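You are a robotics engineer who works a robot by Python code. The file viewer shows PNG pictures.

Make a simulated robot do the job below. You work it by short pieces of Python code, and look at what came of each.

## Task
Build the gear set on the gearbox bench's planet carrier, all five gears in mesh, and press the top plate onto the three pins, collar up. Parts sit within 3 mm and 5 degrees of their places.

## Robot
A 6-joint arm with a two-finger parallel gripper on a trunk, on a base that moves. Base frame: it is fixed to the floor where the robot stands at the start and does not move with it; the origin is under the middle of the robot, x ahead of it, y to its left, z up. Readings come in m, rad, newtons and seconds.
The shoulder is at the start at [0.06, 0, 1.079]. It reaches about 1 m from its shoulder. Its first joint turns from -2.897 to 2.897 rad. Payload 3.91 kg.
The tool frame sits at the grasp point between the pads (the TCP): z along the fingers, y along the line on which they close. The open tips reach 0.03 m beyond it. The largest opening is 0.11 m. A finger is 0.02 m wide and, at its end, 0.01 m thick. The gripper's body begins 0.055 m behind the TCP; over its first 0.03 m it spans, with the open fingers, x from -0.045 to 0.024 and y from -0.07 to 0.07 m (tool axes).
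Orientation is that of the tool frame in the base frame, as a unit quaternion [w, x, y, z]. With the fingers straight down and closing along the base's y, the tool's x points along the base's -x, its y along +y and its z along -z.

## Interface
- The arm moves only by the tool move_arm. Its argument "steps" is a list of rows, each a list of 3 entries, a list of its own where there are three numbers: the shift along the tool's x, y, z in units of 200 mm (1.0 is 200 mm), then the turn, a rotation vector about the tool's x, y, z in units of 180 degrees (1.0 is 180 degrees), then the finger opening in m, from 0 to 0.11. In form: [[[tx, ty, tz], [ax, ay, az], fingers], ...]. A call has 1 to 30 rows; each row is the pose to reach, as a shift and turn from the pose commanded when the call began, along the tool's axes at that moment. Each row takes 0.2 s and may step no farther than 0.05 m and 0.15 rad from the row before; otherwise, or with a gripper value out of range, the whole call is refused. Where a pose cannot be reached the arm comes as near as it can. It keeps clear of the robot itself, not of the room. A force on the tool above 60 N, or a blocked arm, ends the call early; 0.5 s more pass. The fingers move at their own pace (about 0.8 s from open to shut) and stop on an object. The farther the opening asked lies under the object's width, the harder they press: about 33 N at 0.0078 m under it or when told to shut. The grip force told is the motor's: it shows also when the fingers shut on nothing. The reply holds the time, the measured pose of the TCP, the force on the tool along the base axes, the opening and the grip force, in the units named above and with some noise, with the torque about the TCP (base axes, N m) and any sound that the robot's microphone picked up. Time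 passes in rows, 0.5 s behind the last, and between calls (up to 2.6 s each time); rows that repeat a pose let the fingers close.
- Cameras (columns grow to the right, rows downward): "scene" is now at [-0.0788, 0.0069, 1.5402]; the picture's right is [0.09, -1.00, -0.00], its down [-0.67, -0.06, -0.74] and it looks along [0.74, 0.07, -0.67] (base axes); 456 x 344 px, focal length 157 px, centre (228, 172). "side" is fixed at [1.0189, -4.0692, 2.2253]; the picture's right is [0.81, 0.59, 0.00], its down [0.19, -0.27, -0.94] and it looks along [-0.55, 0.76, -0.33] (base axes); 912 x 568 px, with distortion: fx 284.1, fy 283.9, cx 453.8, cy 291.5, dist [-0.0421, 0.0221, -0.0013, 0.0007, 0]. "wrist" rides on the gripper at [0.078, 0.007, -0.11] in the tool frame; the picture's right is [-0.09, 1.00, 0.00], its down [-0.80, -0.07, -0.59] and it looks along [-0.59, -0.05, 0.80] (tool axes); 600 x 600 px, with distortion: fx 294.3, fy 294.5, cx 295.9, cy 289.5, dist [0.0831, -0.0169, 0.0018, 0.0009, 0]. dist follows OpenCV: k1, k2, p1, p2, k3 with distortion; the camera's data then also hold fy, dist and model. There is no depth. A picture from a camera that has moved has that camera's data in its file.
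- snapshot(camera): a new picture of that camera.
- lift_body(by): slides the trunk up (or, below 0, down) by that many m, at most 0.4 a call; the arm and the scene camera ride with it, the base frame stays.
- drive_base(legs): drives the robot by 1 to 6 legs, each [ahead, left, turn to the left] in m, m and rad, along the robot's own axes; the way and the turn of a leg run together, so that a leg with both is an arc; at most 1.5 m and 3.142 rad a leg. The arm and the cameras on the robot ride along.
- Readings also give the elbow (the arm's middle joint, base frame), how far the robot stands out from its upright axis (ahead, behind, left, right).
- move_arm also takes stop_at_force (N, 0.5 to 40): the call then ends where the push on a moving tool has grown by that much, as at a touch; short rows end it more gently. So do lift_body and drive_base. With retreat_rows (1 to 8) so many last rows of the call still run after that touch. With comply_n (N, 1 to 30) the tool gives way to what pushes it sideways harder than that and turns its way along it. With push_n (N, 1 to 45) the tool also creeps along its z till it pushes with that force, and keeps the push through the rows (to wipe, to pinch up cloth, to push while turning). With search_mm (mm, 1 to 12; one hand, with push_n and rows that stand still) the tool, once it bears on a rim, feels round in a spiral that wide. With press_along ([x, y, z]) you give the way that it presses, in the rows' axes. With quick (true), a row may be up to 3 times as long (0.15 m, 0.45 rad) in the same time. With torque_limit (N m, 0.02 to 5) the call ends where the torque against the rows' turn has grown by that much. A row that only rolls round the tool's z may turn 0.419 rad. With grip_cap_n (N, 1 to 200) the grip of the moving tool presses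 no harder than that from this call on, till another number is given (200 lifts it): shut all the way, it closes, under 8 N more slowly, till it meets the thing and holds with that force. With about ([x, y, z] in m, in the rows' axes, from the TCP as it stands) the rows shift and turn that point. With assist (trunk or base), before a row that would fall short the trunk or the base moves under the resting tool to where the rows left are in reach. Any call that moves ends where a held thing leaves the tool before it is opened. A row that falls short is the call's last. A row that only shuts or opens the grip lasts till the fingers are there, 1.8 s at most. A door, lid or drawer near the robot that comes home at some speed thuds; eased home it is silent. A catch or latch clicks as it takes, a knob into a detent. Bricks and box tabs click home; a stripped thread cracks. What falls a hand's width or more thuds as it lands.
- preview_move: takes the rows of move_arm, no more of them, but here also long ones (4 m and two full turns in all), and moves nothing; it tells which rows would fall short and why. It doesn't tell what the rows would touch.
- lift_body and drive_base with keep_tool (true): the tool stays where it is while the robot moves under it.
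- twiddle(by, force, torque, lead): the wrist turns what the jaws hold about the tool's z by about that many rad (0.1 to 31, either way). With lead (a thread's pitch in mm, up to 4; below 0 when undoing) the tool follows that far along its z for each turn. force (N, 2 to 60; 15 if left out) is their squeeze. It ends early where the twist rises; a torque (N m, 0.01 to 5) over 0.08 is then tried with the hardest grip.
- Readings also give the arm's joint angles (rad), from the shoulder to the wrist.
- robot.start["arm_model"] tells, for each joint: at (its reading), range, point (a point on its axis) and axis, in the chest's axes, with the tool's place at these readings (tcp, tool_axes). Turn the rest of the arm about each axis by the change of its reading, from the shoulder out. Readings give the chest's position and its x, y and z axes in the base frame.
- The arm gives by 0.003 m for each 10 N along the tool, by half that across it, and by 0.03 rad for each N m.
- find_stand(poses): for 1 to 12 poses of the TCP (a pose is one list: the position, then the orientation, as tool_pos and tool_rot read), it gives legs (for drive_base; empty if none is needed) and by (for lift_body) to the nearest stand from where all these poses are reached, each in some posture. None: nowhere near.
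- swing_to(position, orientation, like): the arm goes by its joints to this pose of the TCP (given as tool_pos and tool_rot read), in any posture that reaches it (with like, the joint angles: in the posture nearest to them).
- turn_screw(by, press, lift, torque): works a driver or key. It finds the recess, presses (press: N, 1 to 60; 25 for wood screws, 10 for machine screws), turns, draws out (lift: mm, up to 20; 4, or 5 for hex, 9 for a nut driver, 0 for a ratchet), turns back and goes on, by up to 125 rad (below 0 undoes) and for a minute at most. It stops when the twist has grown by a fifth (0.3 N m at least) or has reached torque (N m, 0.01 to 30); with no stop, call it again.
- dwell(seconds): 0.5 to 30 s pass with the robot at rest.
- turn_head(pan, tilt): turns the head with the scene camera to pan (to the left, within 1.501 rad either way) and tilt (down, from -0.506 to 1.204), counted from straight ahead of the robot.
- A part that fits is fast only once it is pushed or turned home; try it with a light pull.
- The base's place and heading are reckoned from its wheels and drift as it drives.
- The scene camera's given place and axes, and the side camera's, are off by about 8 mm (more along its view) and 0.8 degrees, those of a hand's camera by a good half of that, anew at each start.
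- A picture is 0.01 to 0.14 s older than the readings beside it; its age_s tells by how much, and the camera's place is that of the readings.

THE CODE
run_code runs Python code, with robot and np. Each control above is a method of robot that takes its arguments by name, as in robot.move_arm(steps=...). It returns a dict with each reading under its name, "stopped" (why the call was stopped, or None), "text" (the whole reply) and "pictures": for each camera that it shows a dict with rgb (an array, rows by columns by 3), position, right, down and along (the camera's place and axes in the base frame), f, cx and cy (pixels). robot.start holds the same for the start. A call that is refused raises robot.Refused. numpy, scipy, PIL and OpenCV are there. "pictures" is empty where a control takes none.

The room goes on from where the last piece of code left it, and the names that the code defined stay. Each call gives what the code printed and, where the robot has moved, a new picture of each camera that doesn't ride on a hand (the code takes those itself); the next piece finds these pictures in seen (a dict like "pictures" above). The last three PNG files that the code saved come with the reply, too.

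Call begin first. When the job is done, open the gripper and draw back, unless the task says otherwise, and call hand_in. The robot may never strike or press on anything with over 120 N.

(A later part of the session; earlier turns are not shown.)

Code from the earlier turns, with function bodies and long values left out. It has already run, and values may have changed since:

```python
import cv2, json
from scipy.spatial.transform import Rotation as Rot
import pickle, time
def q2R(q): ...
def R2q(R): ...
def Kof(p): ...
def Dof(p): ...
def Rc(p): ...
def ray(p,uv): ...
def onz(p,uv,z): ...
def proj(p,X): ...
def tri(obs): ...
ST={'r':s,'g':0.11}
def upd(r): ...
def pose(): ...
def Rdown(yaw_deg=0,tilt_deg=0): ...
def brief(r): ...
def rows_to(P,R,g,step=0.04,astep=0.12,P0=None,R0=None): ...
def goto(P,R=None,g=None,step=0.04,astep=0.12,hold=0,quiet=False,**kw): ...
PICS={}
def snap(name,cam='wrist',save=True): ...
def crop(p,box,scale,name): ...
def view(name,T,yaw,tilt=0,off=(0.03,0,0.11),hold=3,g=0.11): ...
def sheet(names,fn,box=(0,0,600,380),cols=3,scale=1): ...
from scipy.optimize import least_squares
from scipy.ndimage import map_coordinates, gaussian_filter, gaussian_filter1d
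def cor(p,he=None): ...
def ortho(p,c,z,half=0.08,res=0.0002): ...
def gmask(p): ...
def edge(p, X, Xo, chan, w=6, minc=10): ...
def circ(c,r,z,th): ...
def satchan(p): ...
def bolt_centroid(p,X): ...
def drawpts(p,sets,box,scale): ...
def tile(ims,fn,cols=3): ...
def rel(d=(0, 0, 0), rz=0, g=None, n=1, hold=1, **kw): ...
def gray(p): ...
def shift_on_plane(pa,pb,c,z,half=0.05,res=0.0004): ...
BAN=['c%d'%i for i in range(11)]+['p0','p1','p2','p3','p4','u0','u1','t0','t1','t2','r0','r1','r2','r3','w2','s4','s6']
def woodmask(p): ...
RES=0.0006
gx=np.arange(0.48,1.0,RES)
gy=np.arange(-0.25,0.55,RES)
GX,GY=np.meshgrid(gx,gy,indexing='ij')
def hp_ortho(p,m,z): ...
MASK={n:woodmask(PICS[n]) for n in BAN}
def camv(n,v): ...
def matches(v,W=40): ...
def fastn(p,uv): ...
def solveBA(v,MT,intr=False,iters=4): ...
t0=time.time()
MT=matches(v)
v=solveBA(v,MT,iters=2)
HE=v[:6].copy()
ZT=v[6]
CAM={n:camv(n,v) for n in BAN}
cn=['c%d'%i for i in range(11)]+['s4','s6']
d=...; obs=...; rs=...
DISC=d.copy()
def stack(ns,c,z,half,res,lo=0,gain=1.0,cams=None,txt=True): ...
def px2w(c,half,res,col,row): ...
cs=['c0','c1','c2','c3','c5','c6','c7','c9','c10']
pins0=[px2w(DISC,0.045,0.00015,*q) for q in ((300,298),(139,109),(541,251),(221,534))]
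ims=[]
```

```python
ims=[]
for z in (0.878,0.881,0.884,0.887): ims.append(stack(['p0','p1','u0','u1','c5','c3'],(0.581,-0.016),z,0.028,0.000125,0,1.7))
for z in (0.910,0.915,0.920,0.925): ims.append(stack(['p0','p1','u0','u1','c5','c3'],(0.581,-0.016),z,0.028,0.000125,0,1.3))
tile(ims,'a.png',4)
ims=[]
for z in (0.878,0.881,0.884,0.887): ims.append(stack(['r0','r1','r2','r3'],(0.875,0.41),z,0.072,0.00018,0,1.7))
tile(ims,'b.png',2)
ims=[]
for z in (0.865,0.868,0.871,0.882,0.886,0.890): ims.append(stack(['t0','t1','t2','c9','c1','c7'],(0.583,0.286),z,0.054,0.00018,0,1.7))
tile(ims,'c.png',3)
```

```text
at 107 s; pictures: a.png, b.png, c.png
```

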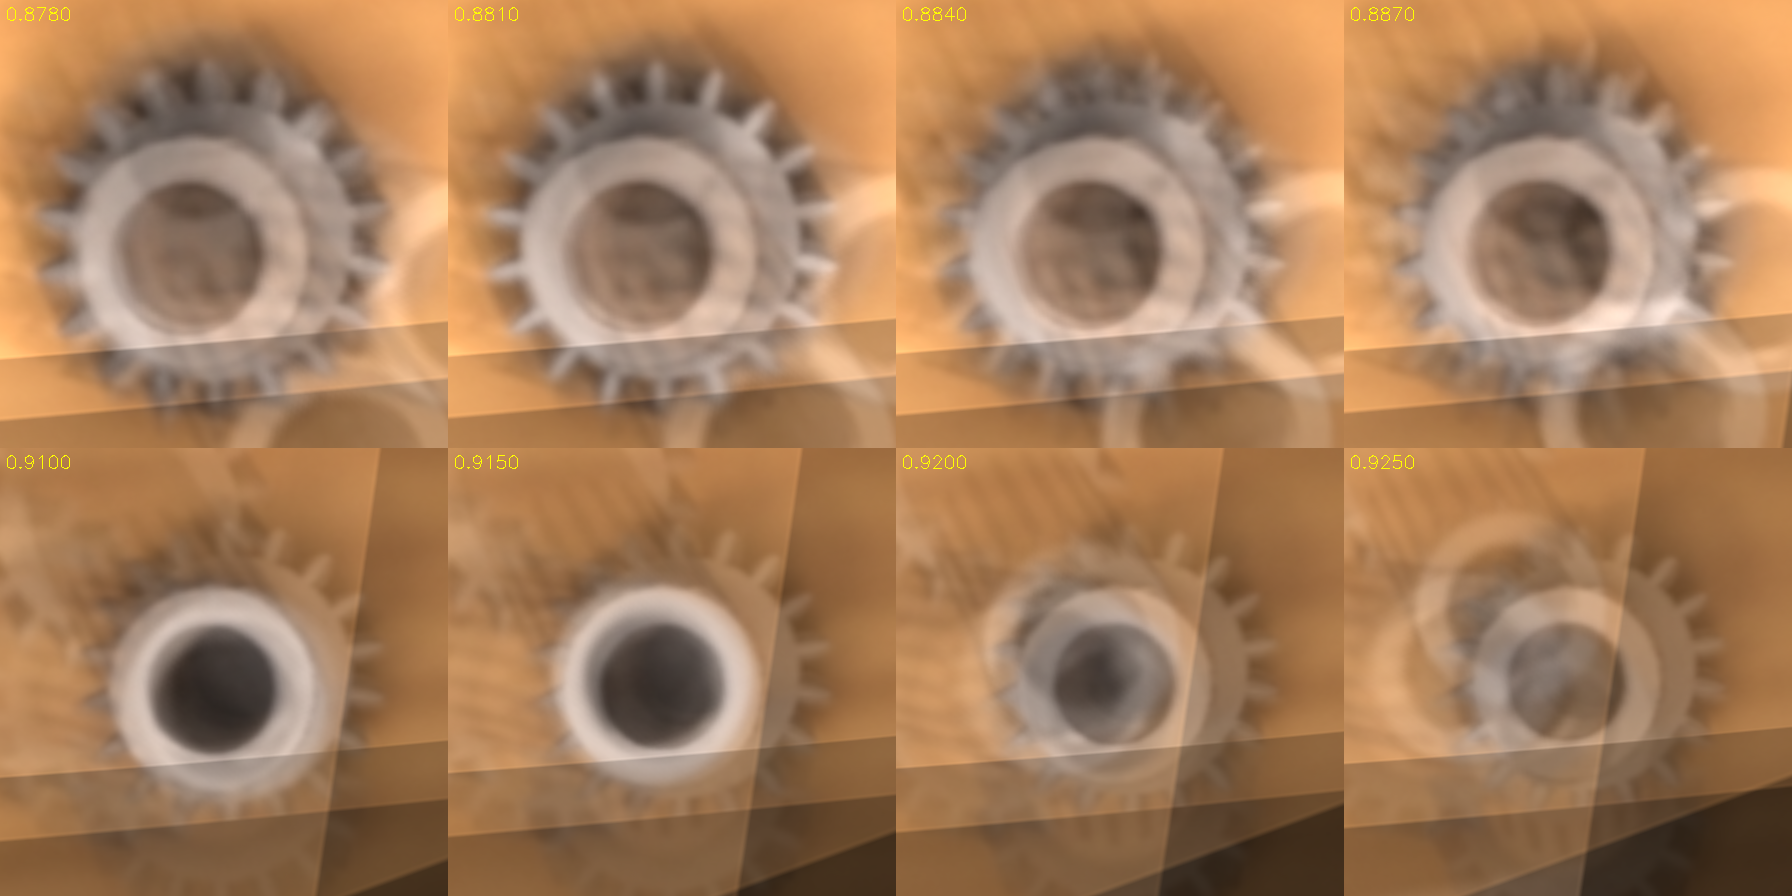

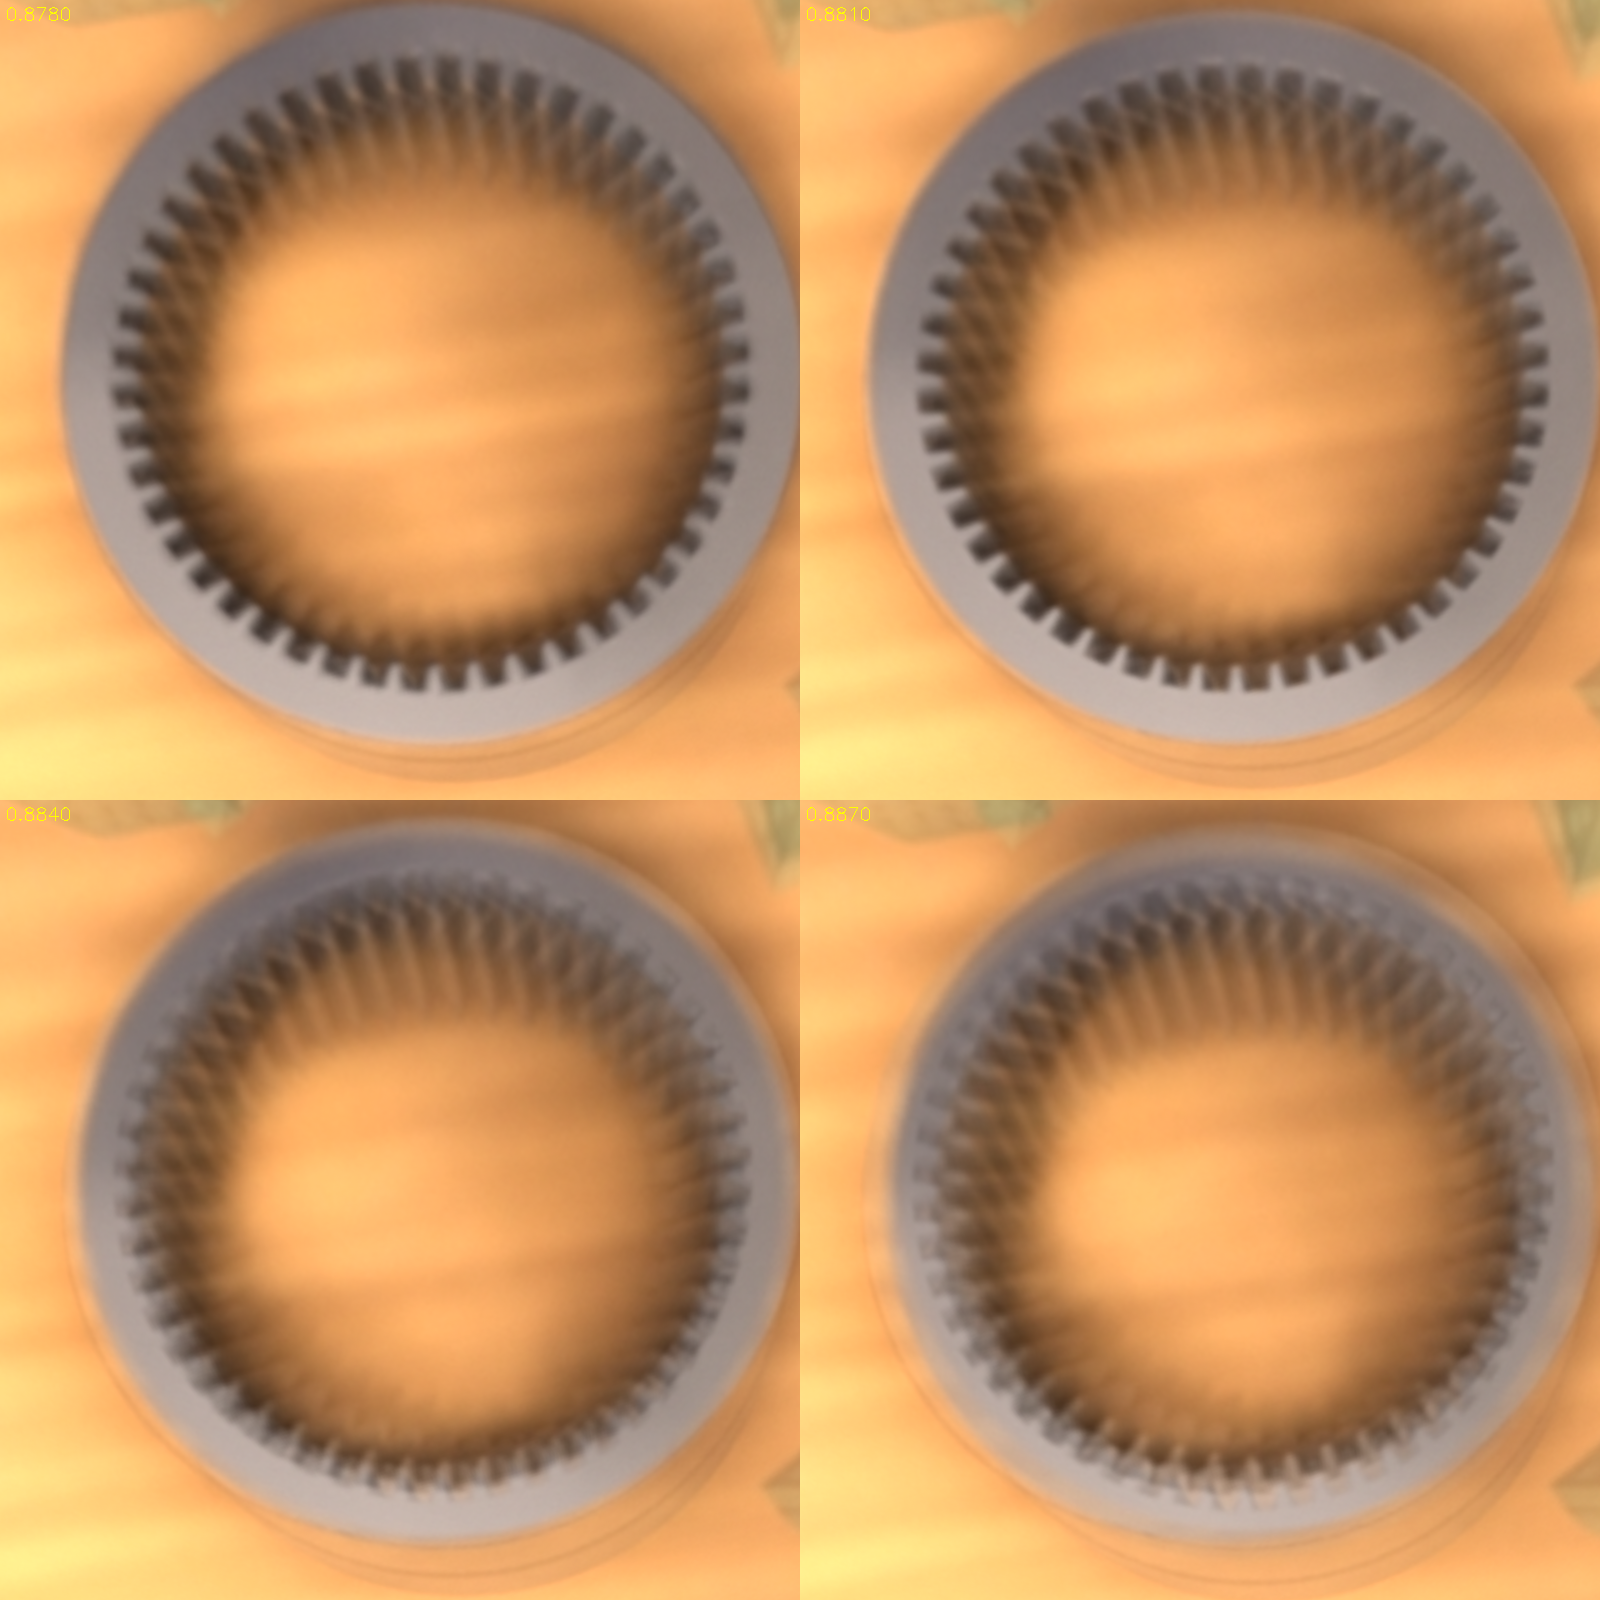

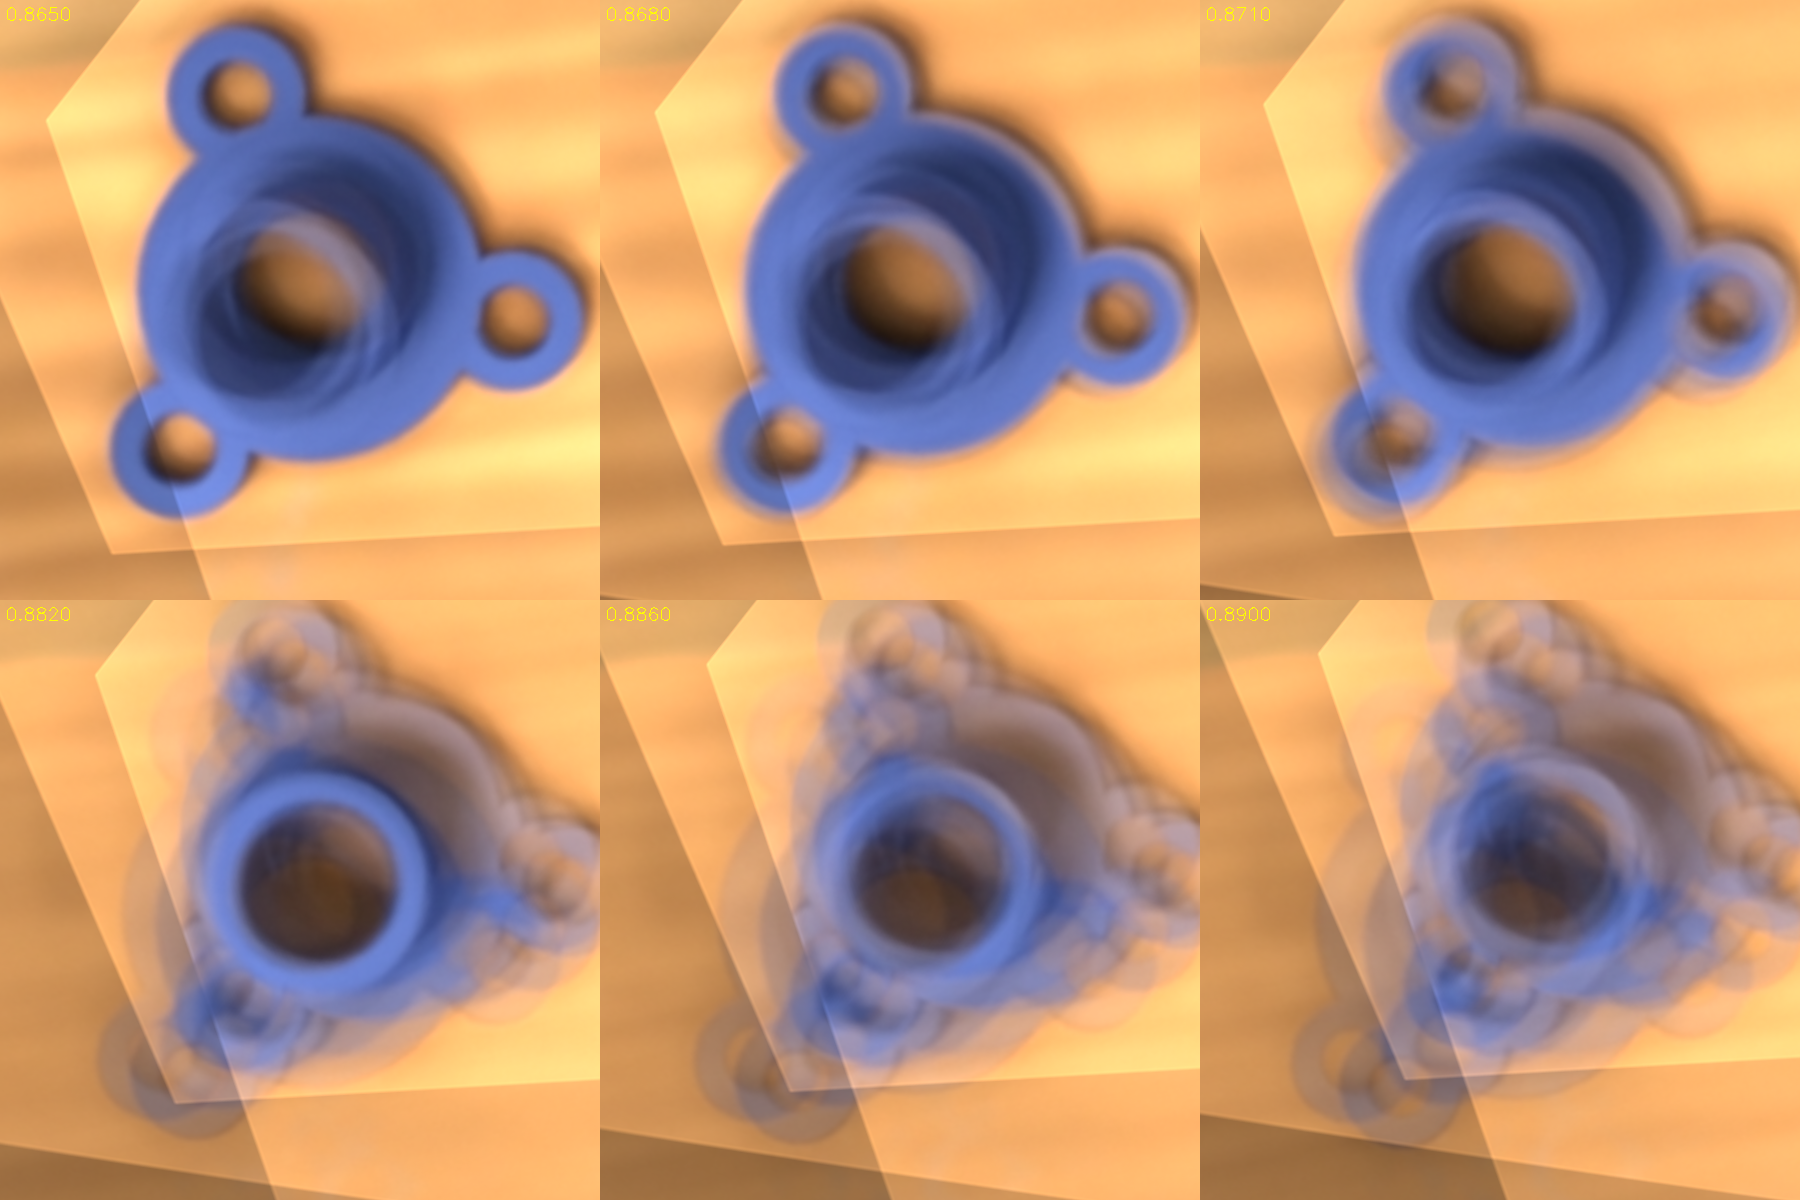

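```python
num=np.zeros(GX.shape,np.float32);den=num.copy()
for n in BAN:
    if n=='w2': continue
    h,m=hp_ortho(CAM[n],MASK[n],ZT); w=cv2.GaussianBlur(m,(0,0),4)*m
    num+=h*w;den+=w
MOS=(num/(den+1e-6)).astype(np.float32); MOSM=(den>0.7).astype(np.float32); MOSG=np.gradient(MOS)
# nominal mount from readings
allp=[p for k,p in PICS.items()]
Mt=np.mean([p['tR'].T@(p['position']-p['tp']) for p in allp],0)
MR=Rot.from_matrix([p['tR'].T@Rc(p) for p in allp]).mean().as_matrix()
CT=Mt+MR@HE[:3]; CR=MR@Rot.from_rotvec(HE[3:]).as_matrix()
print('mount',Mt,CT,CR.T)
def cam_from_tool(p,P,R):
    q=dict(p); q['position']=P+R@CT; q['right'],q['down'],q['along']=(R@CR).T; q['P']=np.array(P); q['R']=R; return q
def tool_from_cam(q):
    R=Rc(q)@CR.T; return q['position']-R@CT,R
def yaw_of(R): return np.degrees(np.arctan2(-R[1,0],-R[0,0]))
def locate(p,W=36,verbose=True,mask=None):
    Pa,Ra=tool_from_cam(cor(p)); P0=(Pa+p['tp'])/2; R0=Rot.from_matrix([Ra,p['tR']]).mean().as_matrix()
    m=woodmask(p) if mask is None else mask
    d=np.zeros(6); mk=lambda d:cam_from_tool(p,P0+d[:3],Rot.from_rotvec(d[3:]).as_matrix()@R0)
    for it in range(2):
        q=mk(d); hb,mb=hp_ortho(q,m,ZT); mm=mb*MOSM; S=W//2
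        cov=cv2.blur(mm,(W,W))[W//2::S,W//2::S]; L=[]
        for i,j in np.argwhere(cov>0.97):
            sl=(slice(i*S,i*S+W),slice(j*S,j*S+W)); A=MOS[sl]
            if A.shape!=(W,W): continue
            G=np.c_[MOSG[0][sl].ravel(),MOSG[1][sl].ravel()]; H=G.T@G; e2=np.zeros(2); c0=(j*S+W/2-0.5,i*S+W/2-0.5); lam=np.trace(H)*0.01
            for k in range(6):
                Bp=cv2.getRectSubPix(hb,(W,W),(c0[0]+e2[1],c0[1]+e2[0])); Bp=Bp*(A.std()/(Bp.std()+1e-9))
                e=(A-Bp).ravel(); e=e-e.mean(); e2+=np.linalg.solve(H+lam*np.eye(2),G.T@e)
                if np.abs(e2).max()>10: break
            if np.abs(e2).max()>10 or not np.corrcoef(A.ravel(),Bp.ravel())[0,1]>0.92: continue
            w,E=np.linalg.eigh(H); w=np.maximum(w-0.012*w[1],0)/w[1]
            Xa=np.array([gx[0]+c0[1]*RES,gy[0]+c0[0]*RES,ZT]); L.append((Xa,Xa+np.r_[e2*RES,0],(E*np.sqrt(w)).T))
        if len(L)<5: print('locate: few patches',len(L)); return mk(np.zeros(6))
        Xa=np.array([l[0] for l in L]); u=proj(q,[l[1] for l in L]); Wt=np.array([l[2] for l in L])
        def rs(d):
            e=np.einsum('nij,nj->ni',Wt,(onz(mk(d),u,ZT)-Xa)[:,:2]).ravel()/0.00025
            e=np.sign(e)*np.sqrt(np.log1p(e*e))
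            return np.r_[e,d[:3]/0.0005,d[3:]/0.0007]
        f=least_squares(rs,d,x_scale=0.001,diff_step=None); d=f.x
    q=mk(d); q['sd']=np.sqrt(np.diag(np.linalg.inv(f.jac.T@f.jac)))
    if verbose: print('loc n',len(L),'P',q['P'].round(5),'yaw %.2f'%yaw_of(q['R']),'z',q['R'][:2,2].round(4),'d',(d[:3]*1000).round(2),'sd',(q['sd'][:3]*1000).round(2))
    return q
t0=time.time()
for n in ['c10','s0','s7','s8','s9','s10','s11','s12','c3','c7']:
    q=locate(PICS[n])
    if n in CAM: print('   BA',tool_from_cam(CAM[n])[0].round(5))
print(time.time()-t0)
# finger tip corners in the tool frame
q=cam_from_tool(PICS['r0'],np.zeros(3),np.eye(3))
for uv,y in (((195,251.5),-0.055),((205,280),-0.055),((407.5,233.5),0.055),((403.5,265),0.055)):
    dd=ray(q,uv)[0]; print(q['position']+dd*(y-q['position'][1])/dd[1])
```

```text
mount [ 0.0783  0.0068 -0.11  ] [ 0.0835  0.0059 -0.1111] [[-0.0934  0.9956  0.0018]
 [-0.7972 -0.0737 -0.5992]
 [-0.5965 -0.0574  0.8006]]
loc n 106 P [0.6845 0.1335 0.9854] yaw 10.65 z [-0.0045 -0.0031] d [-0.22 -0.19 -0.64] sd [0.08 0.24 0.11]
   BA [0.6845 0.1339 0.9854]
loc n 106 P [0.6845 0.1335 0.9854] yaw 10.65 z [-0.0045 -0.0031] d [-0.22 -0.18 -0.66] sd [0.08 0.24 0.11]
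loc n 79 P [0.6845 0.1337 1.0052] yaw 10.65 z [-0.0043 -0.0031] d [-0.11 -0.56  0.93] sd [0.11 0.28 0.2 ]
loc n 105 P [0.6841 0.1338 0.9849] yaw 10.64 z [-0.0038 -0.003 ] d [-0.78 -0.14  0.51] sd [0.08 0.25 0.11]
loc n 104 P [0.6843 0.1338 0.9849] yaw 10.65 z [-0.0041 -0.003 ] d [-0.69 -0.09  0.48] sd [0.08 0.25 0.12]
loc n 103 P [0.6827 0.1331 0.9848] yaw 10.65 z [-0.004 -0.003] d [0.88 0.54 0.33] sd [0.08 0.25 0.12]
loc n 102 P [0.6837 0.1335 0.9851] yaw 10.64 z [-0.0046 -0.0035] d [ 0.61 -0.04  0.12] sd [0.08 0.25 0.12]
loc n 105 P [0.6847 0.1334 0.9844] yaw 10.64 z [-0.0044 -0.0034] d [-0.99  0.56  0.3 ] sd [0.08 0.24 0.11]
loc n 132 P [0.685  0.1338 1.0089] yaw 145.91 z [-0.0028 -0.0014] d [-0.18  0.37 -0.36] sd [0.1  0.21 0.1 ]
   BA [0.685  0.1341 1.0089]
loc n 128 P [0.6849 0.1338 1.0093] yaw -124.30 z [-0.0042  0.0016] d [-0.26  0.7  -0.31] sd [0.11 0.28 0.11]
   BA [0.6851 0.134  1.0092]
8.616063356399536
[ 0.0105 -0.055   0.0272]
[-0.0081 -0.055   0.0274]
[0.0116 0.055  0.0254]
[-0.0063  0.055   0.0243]
at 107 s; pictures: none, as the robot has not moved
```

```python
CNT=[0]
def look(verbose=True):
    CNT[0]+=1; p=snap('L%d'%CNT[0],save=False); q=locate(p,verbose=verbose); CAM['L%d'%CNT[0]]=q; ST['q']=q; return q
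def relmove(P,R,P0,R0,g=None,step=0.02,astep=0.1,hold=2,**kw):
    if g is None: g=ST['g']
    ST['g']=g
    rows=rows_to(P,R,g,step,astep,P0,R0); rows+=[rows[-1]]*hold
    return upd(robot.move_arm(steps=rows,**kw))
def servo(P,R,tol=0.0004,atol=0.003,n=4,q=None,**kw):
    P=np.array(P)
    for i in range(n+1):
        if q is None or i: q=look(False)
        e=P-q['P']; a=Rot.from_matrix(R@q['R'].T).as_rotvec()
        print('  servo err mm',(e*1000).round(2),'deg',np.degrees(a).round(2))
        if (np.linalg.norm(e[:2])<tol and abs(e[2])<0.001 and np.linalg.norm(a)<atol) or i==n: break
        r=relmove(P,R,q['P'],q['R'],**kw)
        if r['stopped']: brief(r); break
    return q
def mark(a,c,half,res,pt,r=None,col=(0,255,0)):
    n=a.shape[0]; row=(c[0]-pt[0])/res+n/2-0.5; cc=(c[1]-pt[1])/res+n/2-0.5
    cv2.circle(a,(int(round(cc*16)),int(round(row*16))),int(round((r/res if r else 2)*16)),col,1 if r else -1,cv2.LINE_AA,4)
SUN0=np.array([0.5794,-0.0144])
goto([0.80,0.38,1.03],Rdown(11),quiet=True)
goto([0.60,0.05,1.04],Rdown(11),quiet=True)
goto([*SUN0,0.965],Rdown(11),g=0.055,hold=2)
q=servo([*SUN0,0.962],Rdown(11))
ims=[]
for z,r_ in ((0.8805,0.0215),(0.9135,0.0125)):
    a=ortho(q,SUN0,z,0.03,0.0001); mark(a,SUN0,0.03,0.0001,SUN0,r_); ims.append(a)
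ims.append(q['rgb']); tile(ims,'a.png')
```

```text
t 113.0 pos [0.5784, -0.0156, 0.9634] yaw 11.02 z [-0.     0.004 -1.   ] F [0.5, -0.7, 0.7] T [0.04, 0.0, 0.03] w 0.055 gf 0.1 stop None
   > mean force: [0.16, -0.39, -0.11]
   > joints allow a turn about the tool's z of: [3.316, -2.618]
  servo err mm [ 0.56  1.24 -2.7 ] deg [-0.23 -0.02  0.05]
  servo err mm [-0.75 -0.07 -0.27] deg [0.33 0.08 0.08]
  servo err mm [0.38 0.12 0.16] deg [-0.25 -0.11 -0.48]
  servo err mm [-0.55  0.1  -0.33] deg [ 0.26 -0.11  0.04]
  servo err mm [ 0.11 -0.54  0.04] deg [ 0.26 -0.09  0.04]
at 116 s; pictures: scene, side, a.png
```

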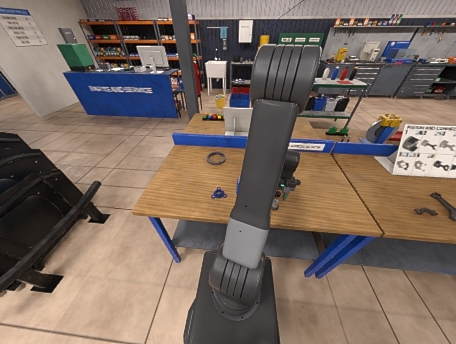

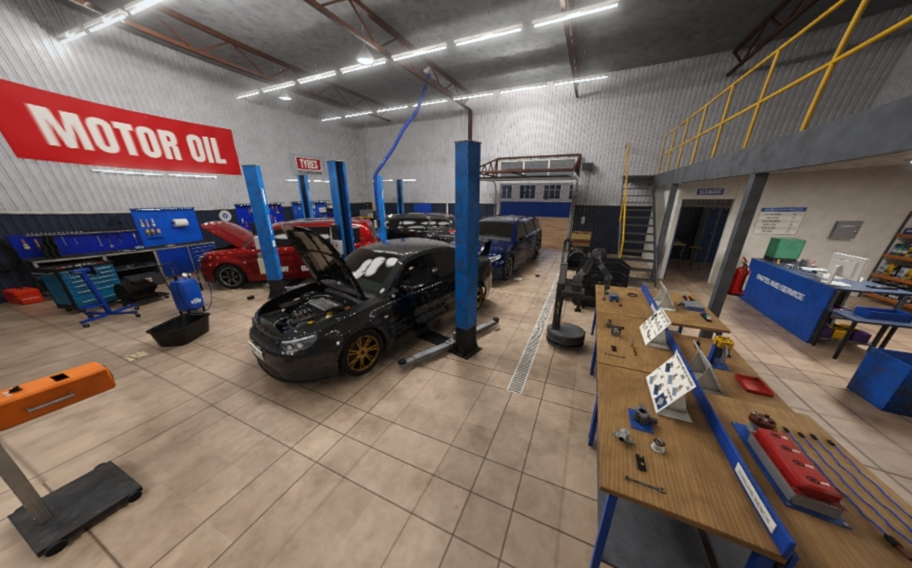

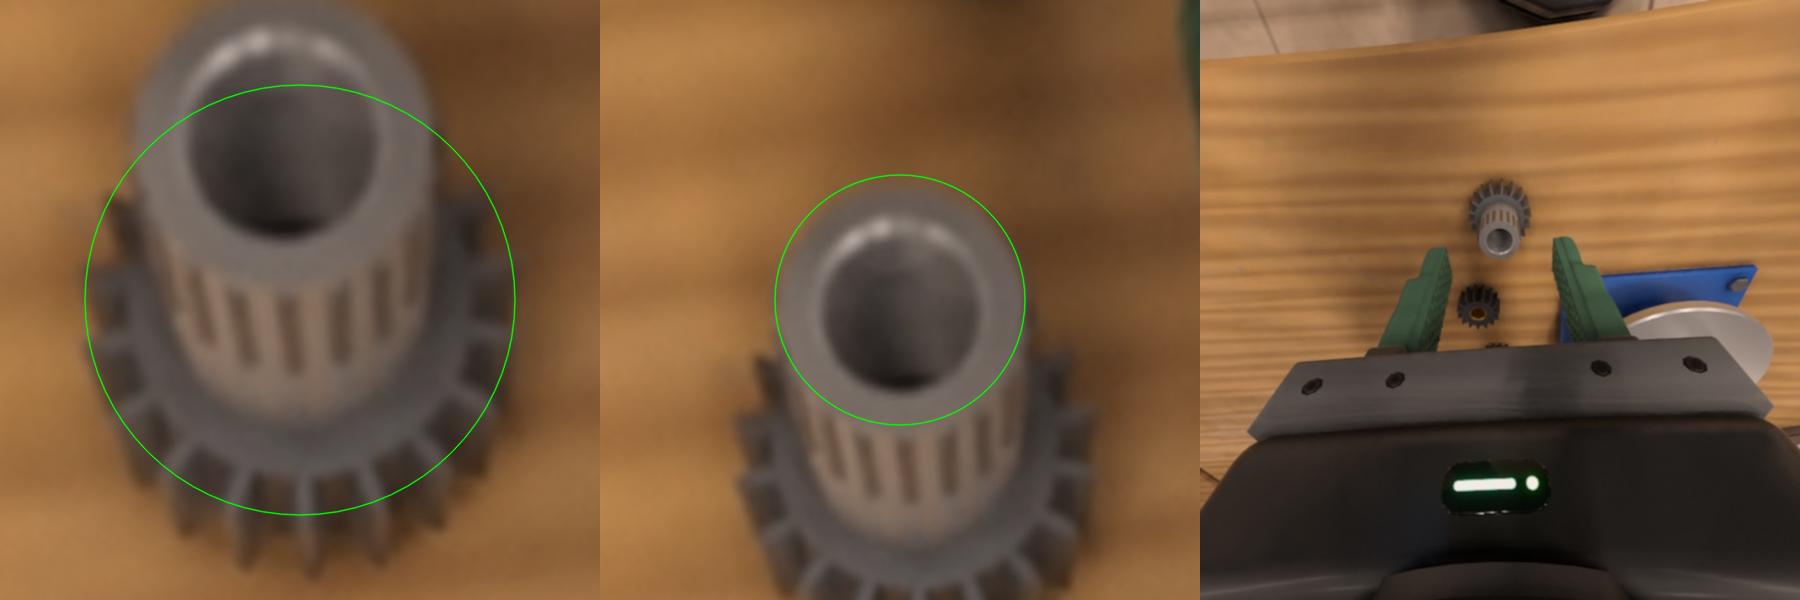

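```python
r=relmove([0.5790,-0.0144,0.9215],Rdown(11),q['P'],q['R'],step=0.01,stop_at_force=8); brief(r)
q=look()
r=rel(g=0.0,hold=6,grip_cap_n=30); brief(r)
qg=look()
r=rel((0,0,-0.03),n=3,hold=2); brief(r)
q=look()
tile([drawpts(k,[],(200,160,400,360),4) for k in (qg,q)],'a.png',2)
```

```text
t 117.9 pos [0.5787, -0.0141, 0.9203] yaw 11.02 z [-0.005  0.006 -1.   ] F [0.7, 0.9, 0.7] T [-0.01, 0.01, -0.01] w 0.055 gf 0.1 stop None
   > mean force: [0.36, -0.19, -0.29]
   > joints allow a turn about the tool's z of: [3.316, -2.618]
loc n 238 P [ 0.579  -0.0143  0.9216] yaw 10.97 z [-0.0043  0.0043] d [0.14 0.48 0.64] sd [0.05 0.17 0.08]
t 119.9 pos [0.5782, -0.0138, 0.9202] yaw 11.02 z [ 0.001  0.006 -1.   ] F [-0.1, -0.8, 0.7] T [-0.09, -0.04, 0.03] w 0.0235 gf 33.2 stop None
   > mean force: [0.24, -0.24, 0.07]
   > joints allow a turn about the tool's z of: [3.316, -2.618]
loc n 266 P [ 0.5785 -0.0138  0.9216] yaw 10.96 z [0.0014 0.0054] d [-0.12 -0.02  0.59] sd [0.05 0.17 0.08]
t 121.0 pos [0.5788, -0.0149, 0.9505] yaw 10.91 z [-0.001  0.006 -1.   ] F [-0.1, -0.3, -2.6] T [0.0, 0.04, -0.02] w 0.0235 gf 32.7 stop None
   > mean force: [-0.63, -0.57, -1.79]
   > joints allow a turn about the tool's z of: [3.316, -2.618]
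loc n 337 P [ 0.5786 -0.0143  0.9512] yaw 10.93 z [-0.0003  0.0067] d [0.19 0.27 0.21] sd [0.05 0.16 0.08]
at 121 s; pictures: scene, side, a.png
```

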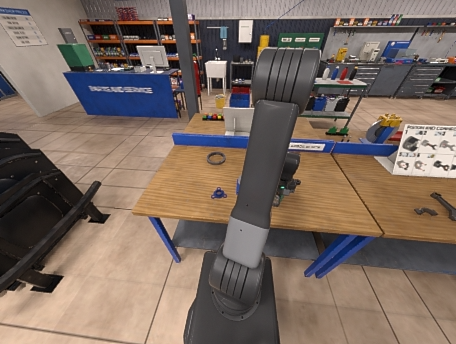

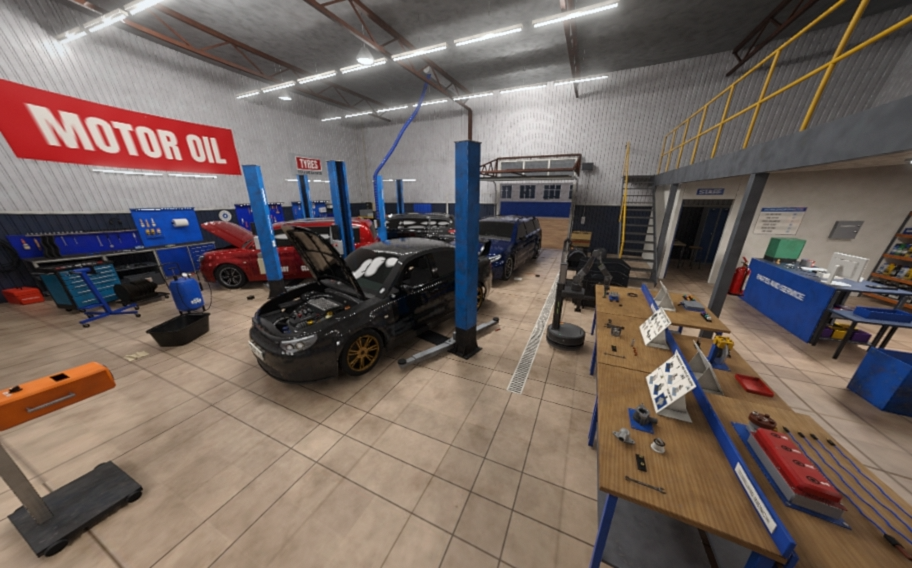

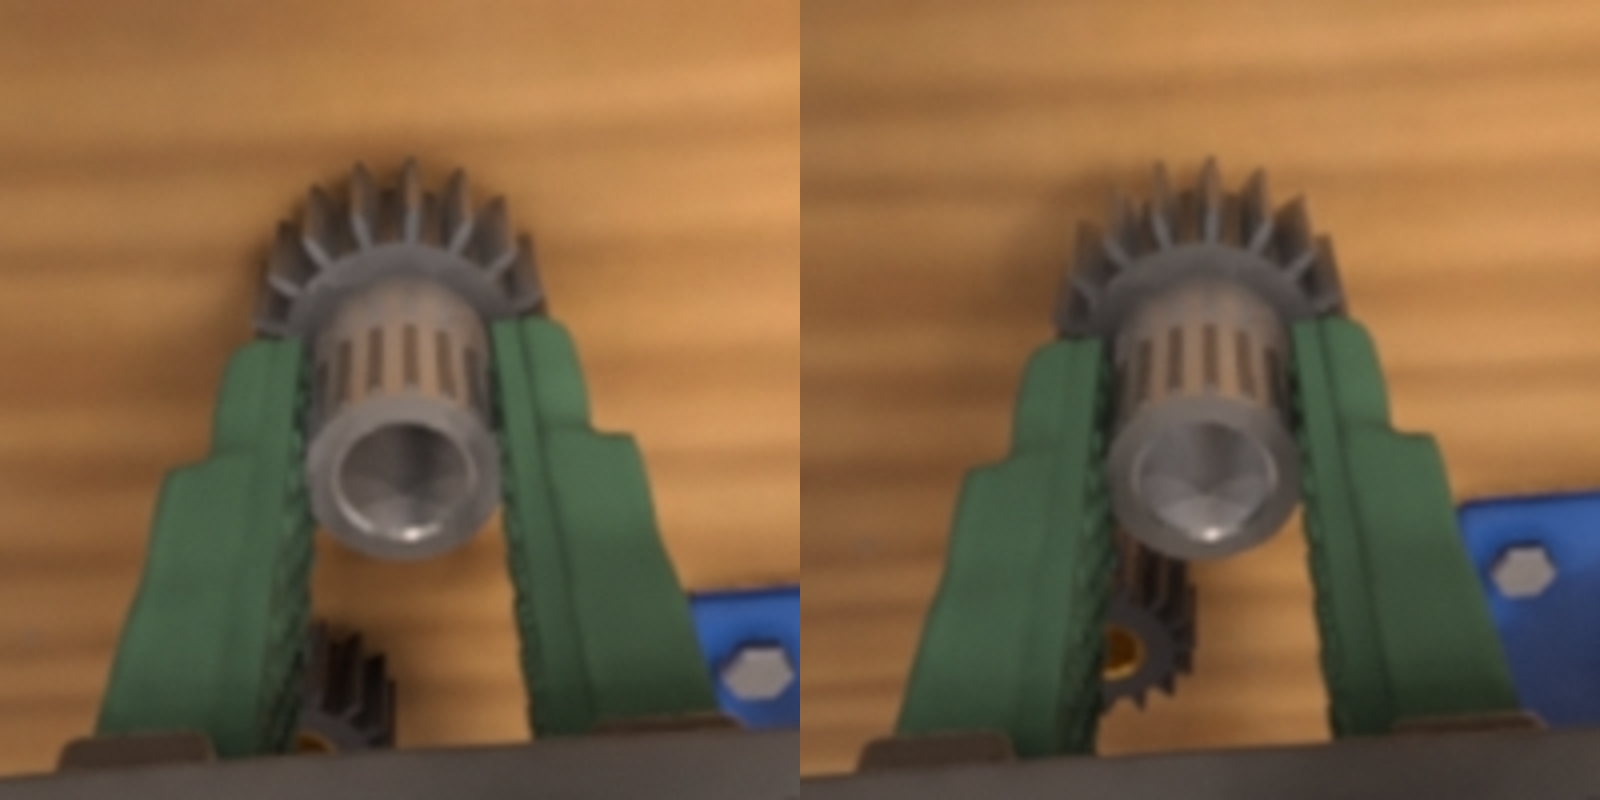

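```python
def gear_overlay(a,c,half,res,ctr,Z,ph,r0,r1,col=(0,255,0)):
    n=a.shape[0]
    def px(pt): return (int(round(((c[1]-pt[1])/res+n/2-0.5)*16)),int(round(((c[0]-pt[0])/res+n/2-0.5)*16)))
    for k in range(Z):
        t=np.radians(ph+360*k/Z); u=np.array([np.cos(t),np.sin(t)])
        cv2.line(a,px(ctr+u*r0),px(ctr+u*r1),col,1,cv2.LINE_AA,4)
c=qg['P'][:2]; ims=[]
for z,rs_ in ((0.8805,(0.0174,0.0218)),(0.9125,(0.012,0.0083)),(0.8605,(0.0174,0.0218))):
    a=np.clip(ortho(qg,c,z,0.03,0.0001)*1.5,0,255).astype(np.uint8)
    for r_ in rs_: mark(a,c,0.03,0.0001,c,r_)
    ims.append(a)
tile(ims,'a.png')
```

```text
at 121 s; pictures: a.png
```

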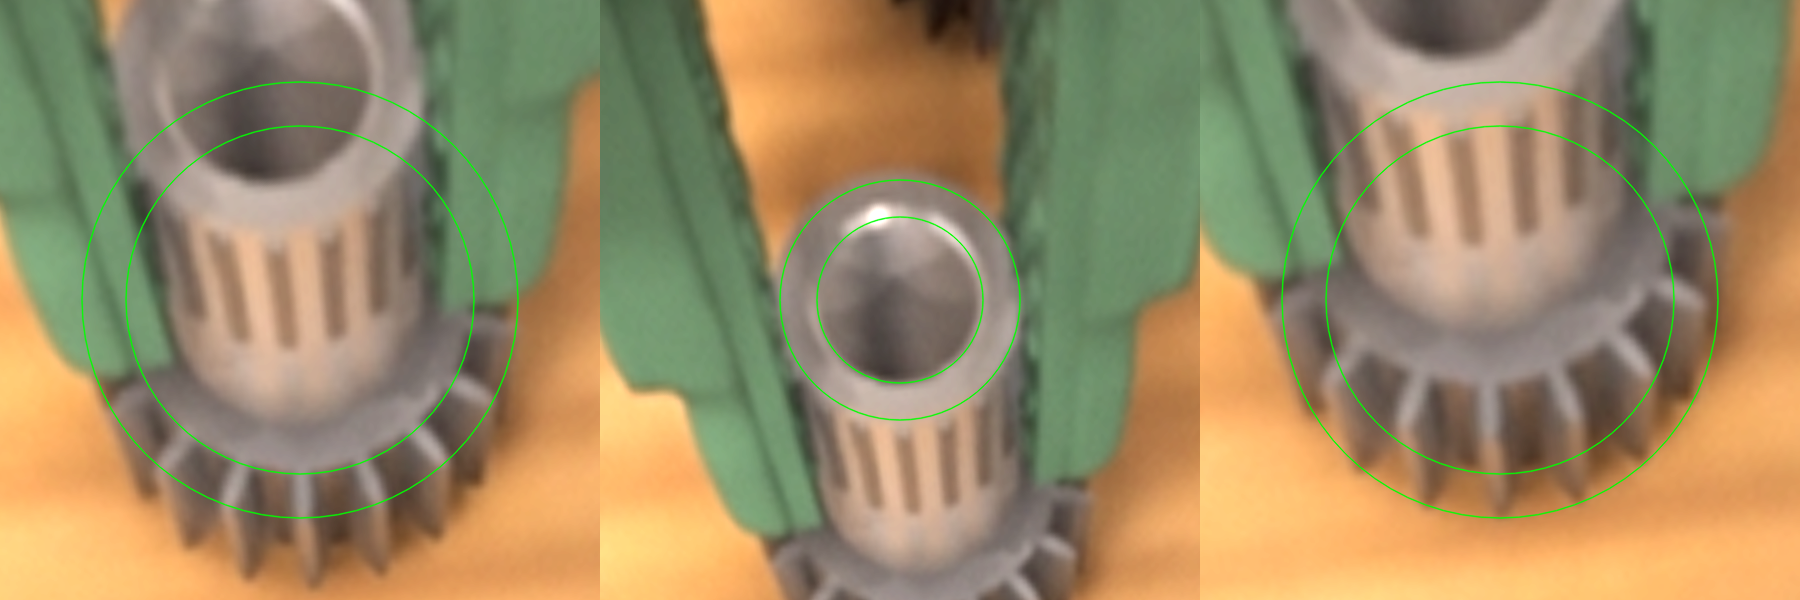

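```python
CC=np.array([0.67887,0.13015]); ZD=0.9197
PINS=np.array(pins0[1:]); 
print(PINS.mean(0), np.linalg.norm(PINS-CC,axis=1), np.degrees(np.arctan2(*(PINS-CC)[:,::-1].T)))
def inhand(q,X): return q['R'].T@(np.array(X)-q['P'])
H=inhand(qg,[0.5787,-0.0137,0.8605]); print(H)
def servo_pt(X,R,H,tol=0.0003,atol=0.008,n=5,gain=0.8,q=None,**kw):
    X=np.array(X)
    for i in range(n+1):
        if q is None or i: q=look(False)
        cur=q['P']+q['R']@H; e=X-cur; a=Rot.from_matrix(R@q['R'].T).as_rotvec()
        print('  part err mm',(e*1000).round(2),'deg',np.degrees(a).round(2))
        if (np.linalg.norm(e[:2])<tol and abs(e[2])<0.001 and np.linalg.norm(a)<atol) or i==n: break
        k=gain if np.linalg.norm(e)<0.002 else 1
        ka=0 if np.linalg.norm(a)<atol else (0.6 if np.linalg.norm(a)<0.02 else 1)
        Rn=Rot.from_rotvec(a*ka).as_matrix()@q['R']
        r=relmove(cur+k*e-Rn@H,Rn,q['P'],q['R'],**kw)
        if r['stopped']: brief(r); break
    return q
goto([0.579,-0.014,1.035],Rdown(11),quiet=True)
goto([*CC,1.035],Rdown(11),step=0.025,quiet=True)
q=servo_pt([*CC,0.957],Rdown(11),H)
a=ortho(q,CC,0.949,0.06,0.00015)
for P_ in PINS: mark(a,CC,0.06,0.00015,P_,0.006)
b=ortho(q,CC,ZD,0.08,0.0002); mark(b,CC,0.08,0.0002,CC,0.0674); mark(b,CC,0.08,0.0002,CC,0.008)
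for P_ in PINS: mark(b,CC,0.08,0.0002,P_,0.006)
tile([a,b],'a.png',2)
```

```text
[0.6789 0.1301] [0.0373 0.0368 0.0373] [ 40.4512 -78.9411 161.4444]
[-0.     -0.0002  0.0611]
  part err mm [ -0.26  -0.01 -16.79] deg [0.09 0.13 0.07]
  part err mm [-0.44  0.25 -0.93] deg [0.09 0.19 0.07]
  part err mm [-0.02 -0.59 -0.46] deg [0.09 0.14 0.07]
  part err mm [-0.06 -0.47 -0.11] deg [0.09 0.13 0.06]
  part err mm [-0.45  0.78  0.42] deg [0.14 0.16 0.07]
  part err mm [-0.31  0.12 -0.16] deg [0.12 0.11 0.08]
at 128 s; pictures: scene, side, a.png
```

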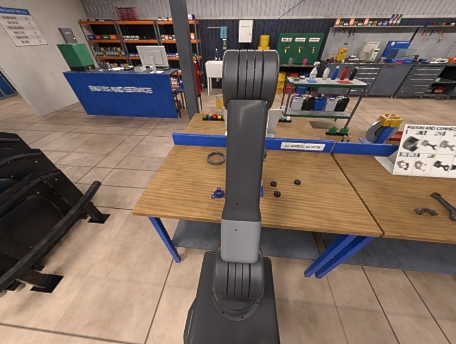

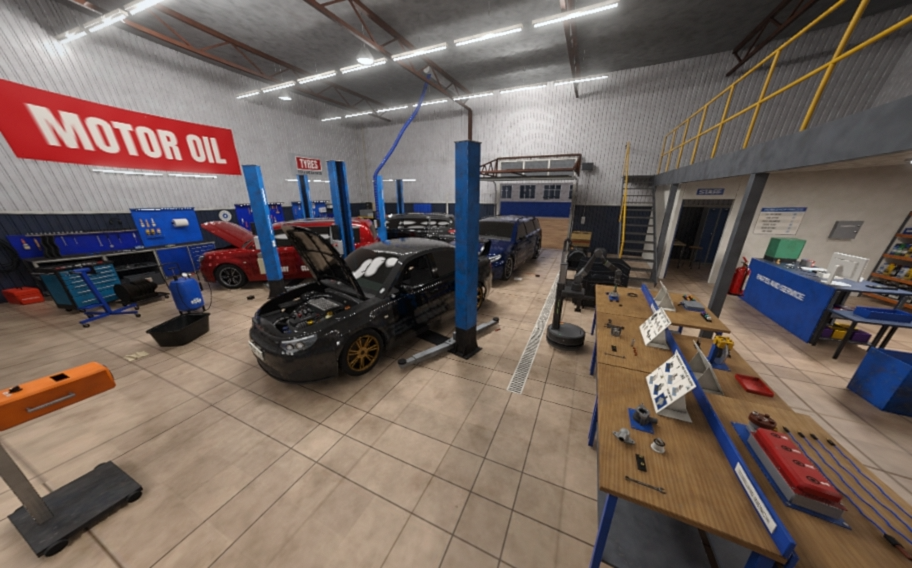

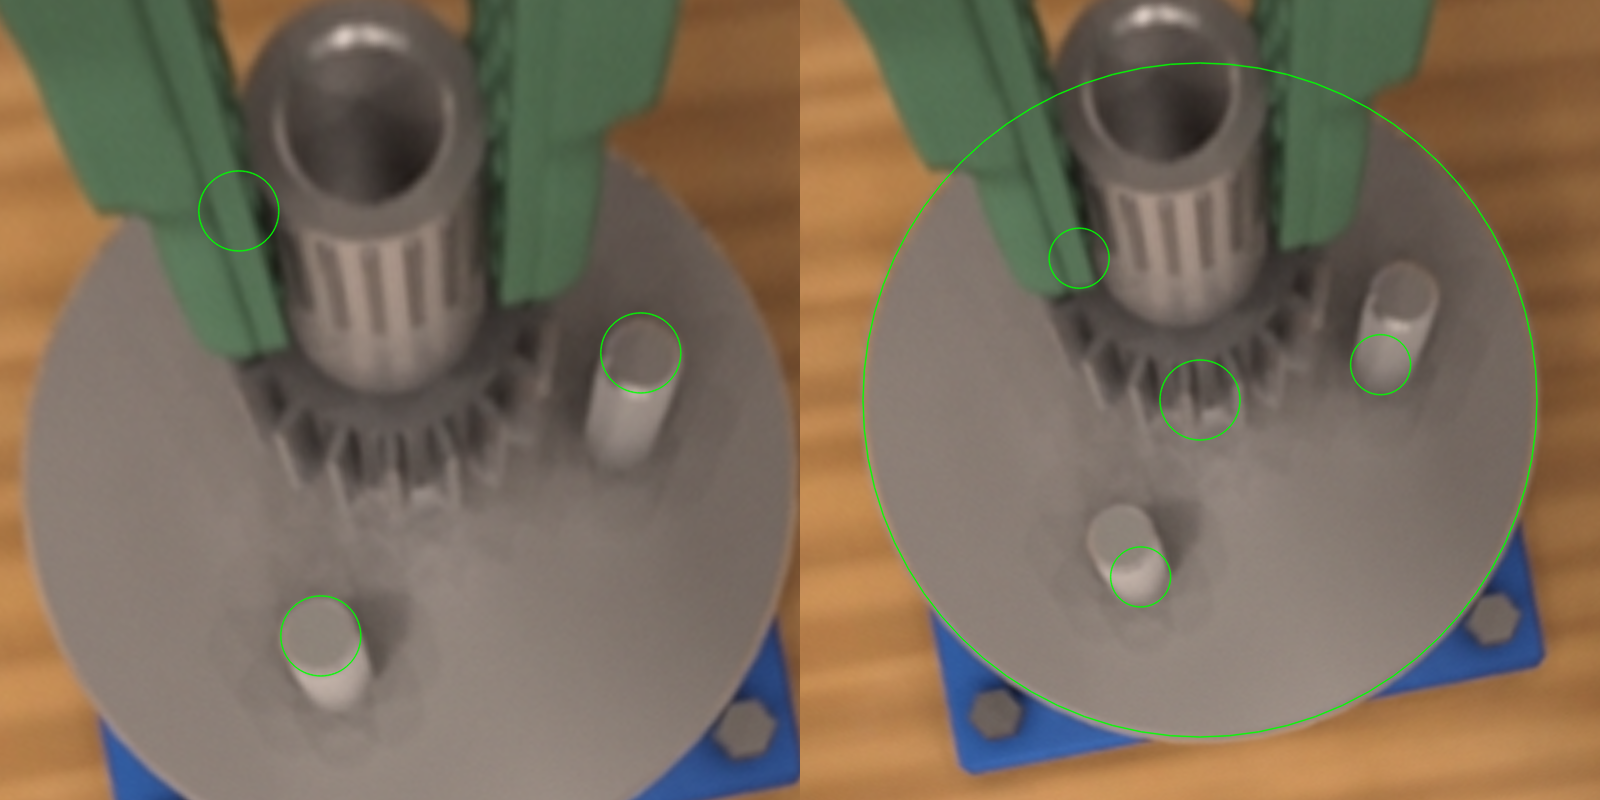

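```python
def lower(X,q,H,F=6,step=0.002,**kw):
    P=np.array(X)-q['R']@H
    r=relmove(P,q['R'],q['P'],q['R'],step=step,hold=2,stop_at_force=F,**kw); brief(r)
    q=look(False); print('   part at',((q['P']+q['R']@H)).round(5),'off',((q['P']+q['R']@H-X)*1000).round(2),'yaw %.2f'%yaw_of(q['R']))
    return q,r
q,r=lower([*CC,0.942],q,H)
```

```text
t 130.2 pos [0.6783, 0.1308, 1.0022] yaw 10.91 z [ 0.002 -0.002 -1.   ] F [-0.8, 1.1, -1.9] T [-0.02, 0.01, 0.02] w 0.0235 gf 32.7 stop None
   > mean force: [0.03, -0.02, -1.96]
   > joints allow a turn about the tool's z of: [2.967, -2.967]
   part at [0.6788 0.1298 0.9422] off [-0.06 -0.39  0.15] yaw 10.92
at 130 s; pictures: scene, side
```

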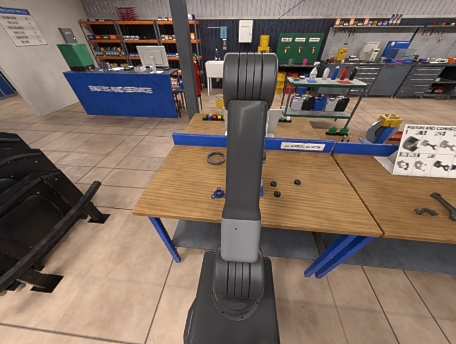

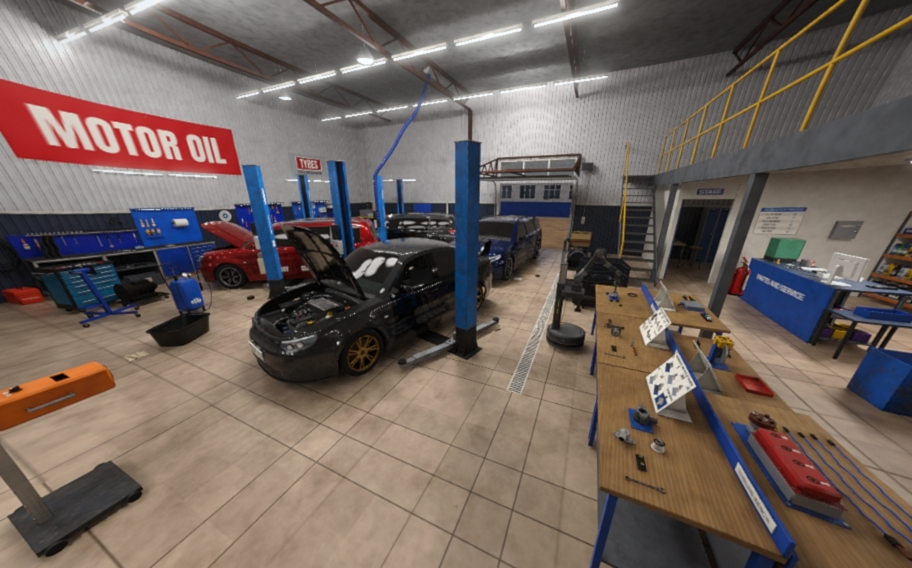

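```python
q,r=lower([*CC,0.922],q,H)
if not r['stopped']: q,r=lower([*CC,0.916],q,H,F=5,step=0.001)
tile([drawpts(q,[],(150,100,450,400),3)],'a.png',1)
```

```text
t 133.0 pos [0.6775, 0.1309, 0.9819] yaw 10.91 z [ 0.002 -0.002 -1.   ] F [-1.0, -0.2, -2.5] T [-0.01, 0.04, 0.01] w 0.0235 gf 33.0 stop None
   > mean force: [-0.22, -0.23, -1.85]
   > joints allow a turn about the tool's z of: [2.967, -2.967]
   part at [0.6784 0.1301 0.9217] off [-0.43 -0.03 -0.26] yaw 10.94
t 134.5 pos [0.6776, 0.1295, 0.9813] yaw 11.02 z [ 0.002 -0.002 -1.   ] F [-0.2, -1.2, -1.0] T [0.02, 0.0, 0.03] w 0.0235 gf 32.5 stop stopped in row 5: the force on the tool changed by as much as was asked; the commanded pose now lies on the row's line, as far along as the tool got
   > joints allow a turn about the tool's z of: [2.967, -2.967]
   > stopped in row 5: the force on the tool changed by as much as was asked; the commanded pose now lies on the row's line, as far along as the tool got
   part at [0.6785 0.13   0.9205] off [-0.36 -0.12  4.47] yaw 10.96
at 135 s; pictures: scene, side, a.png
```

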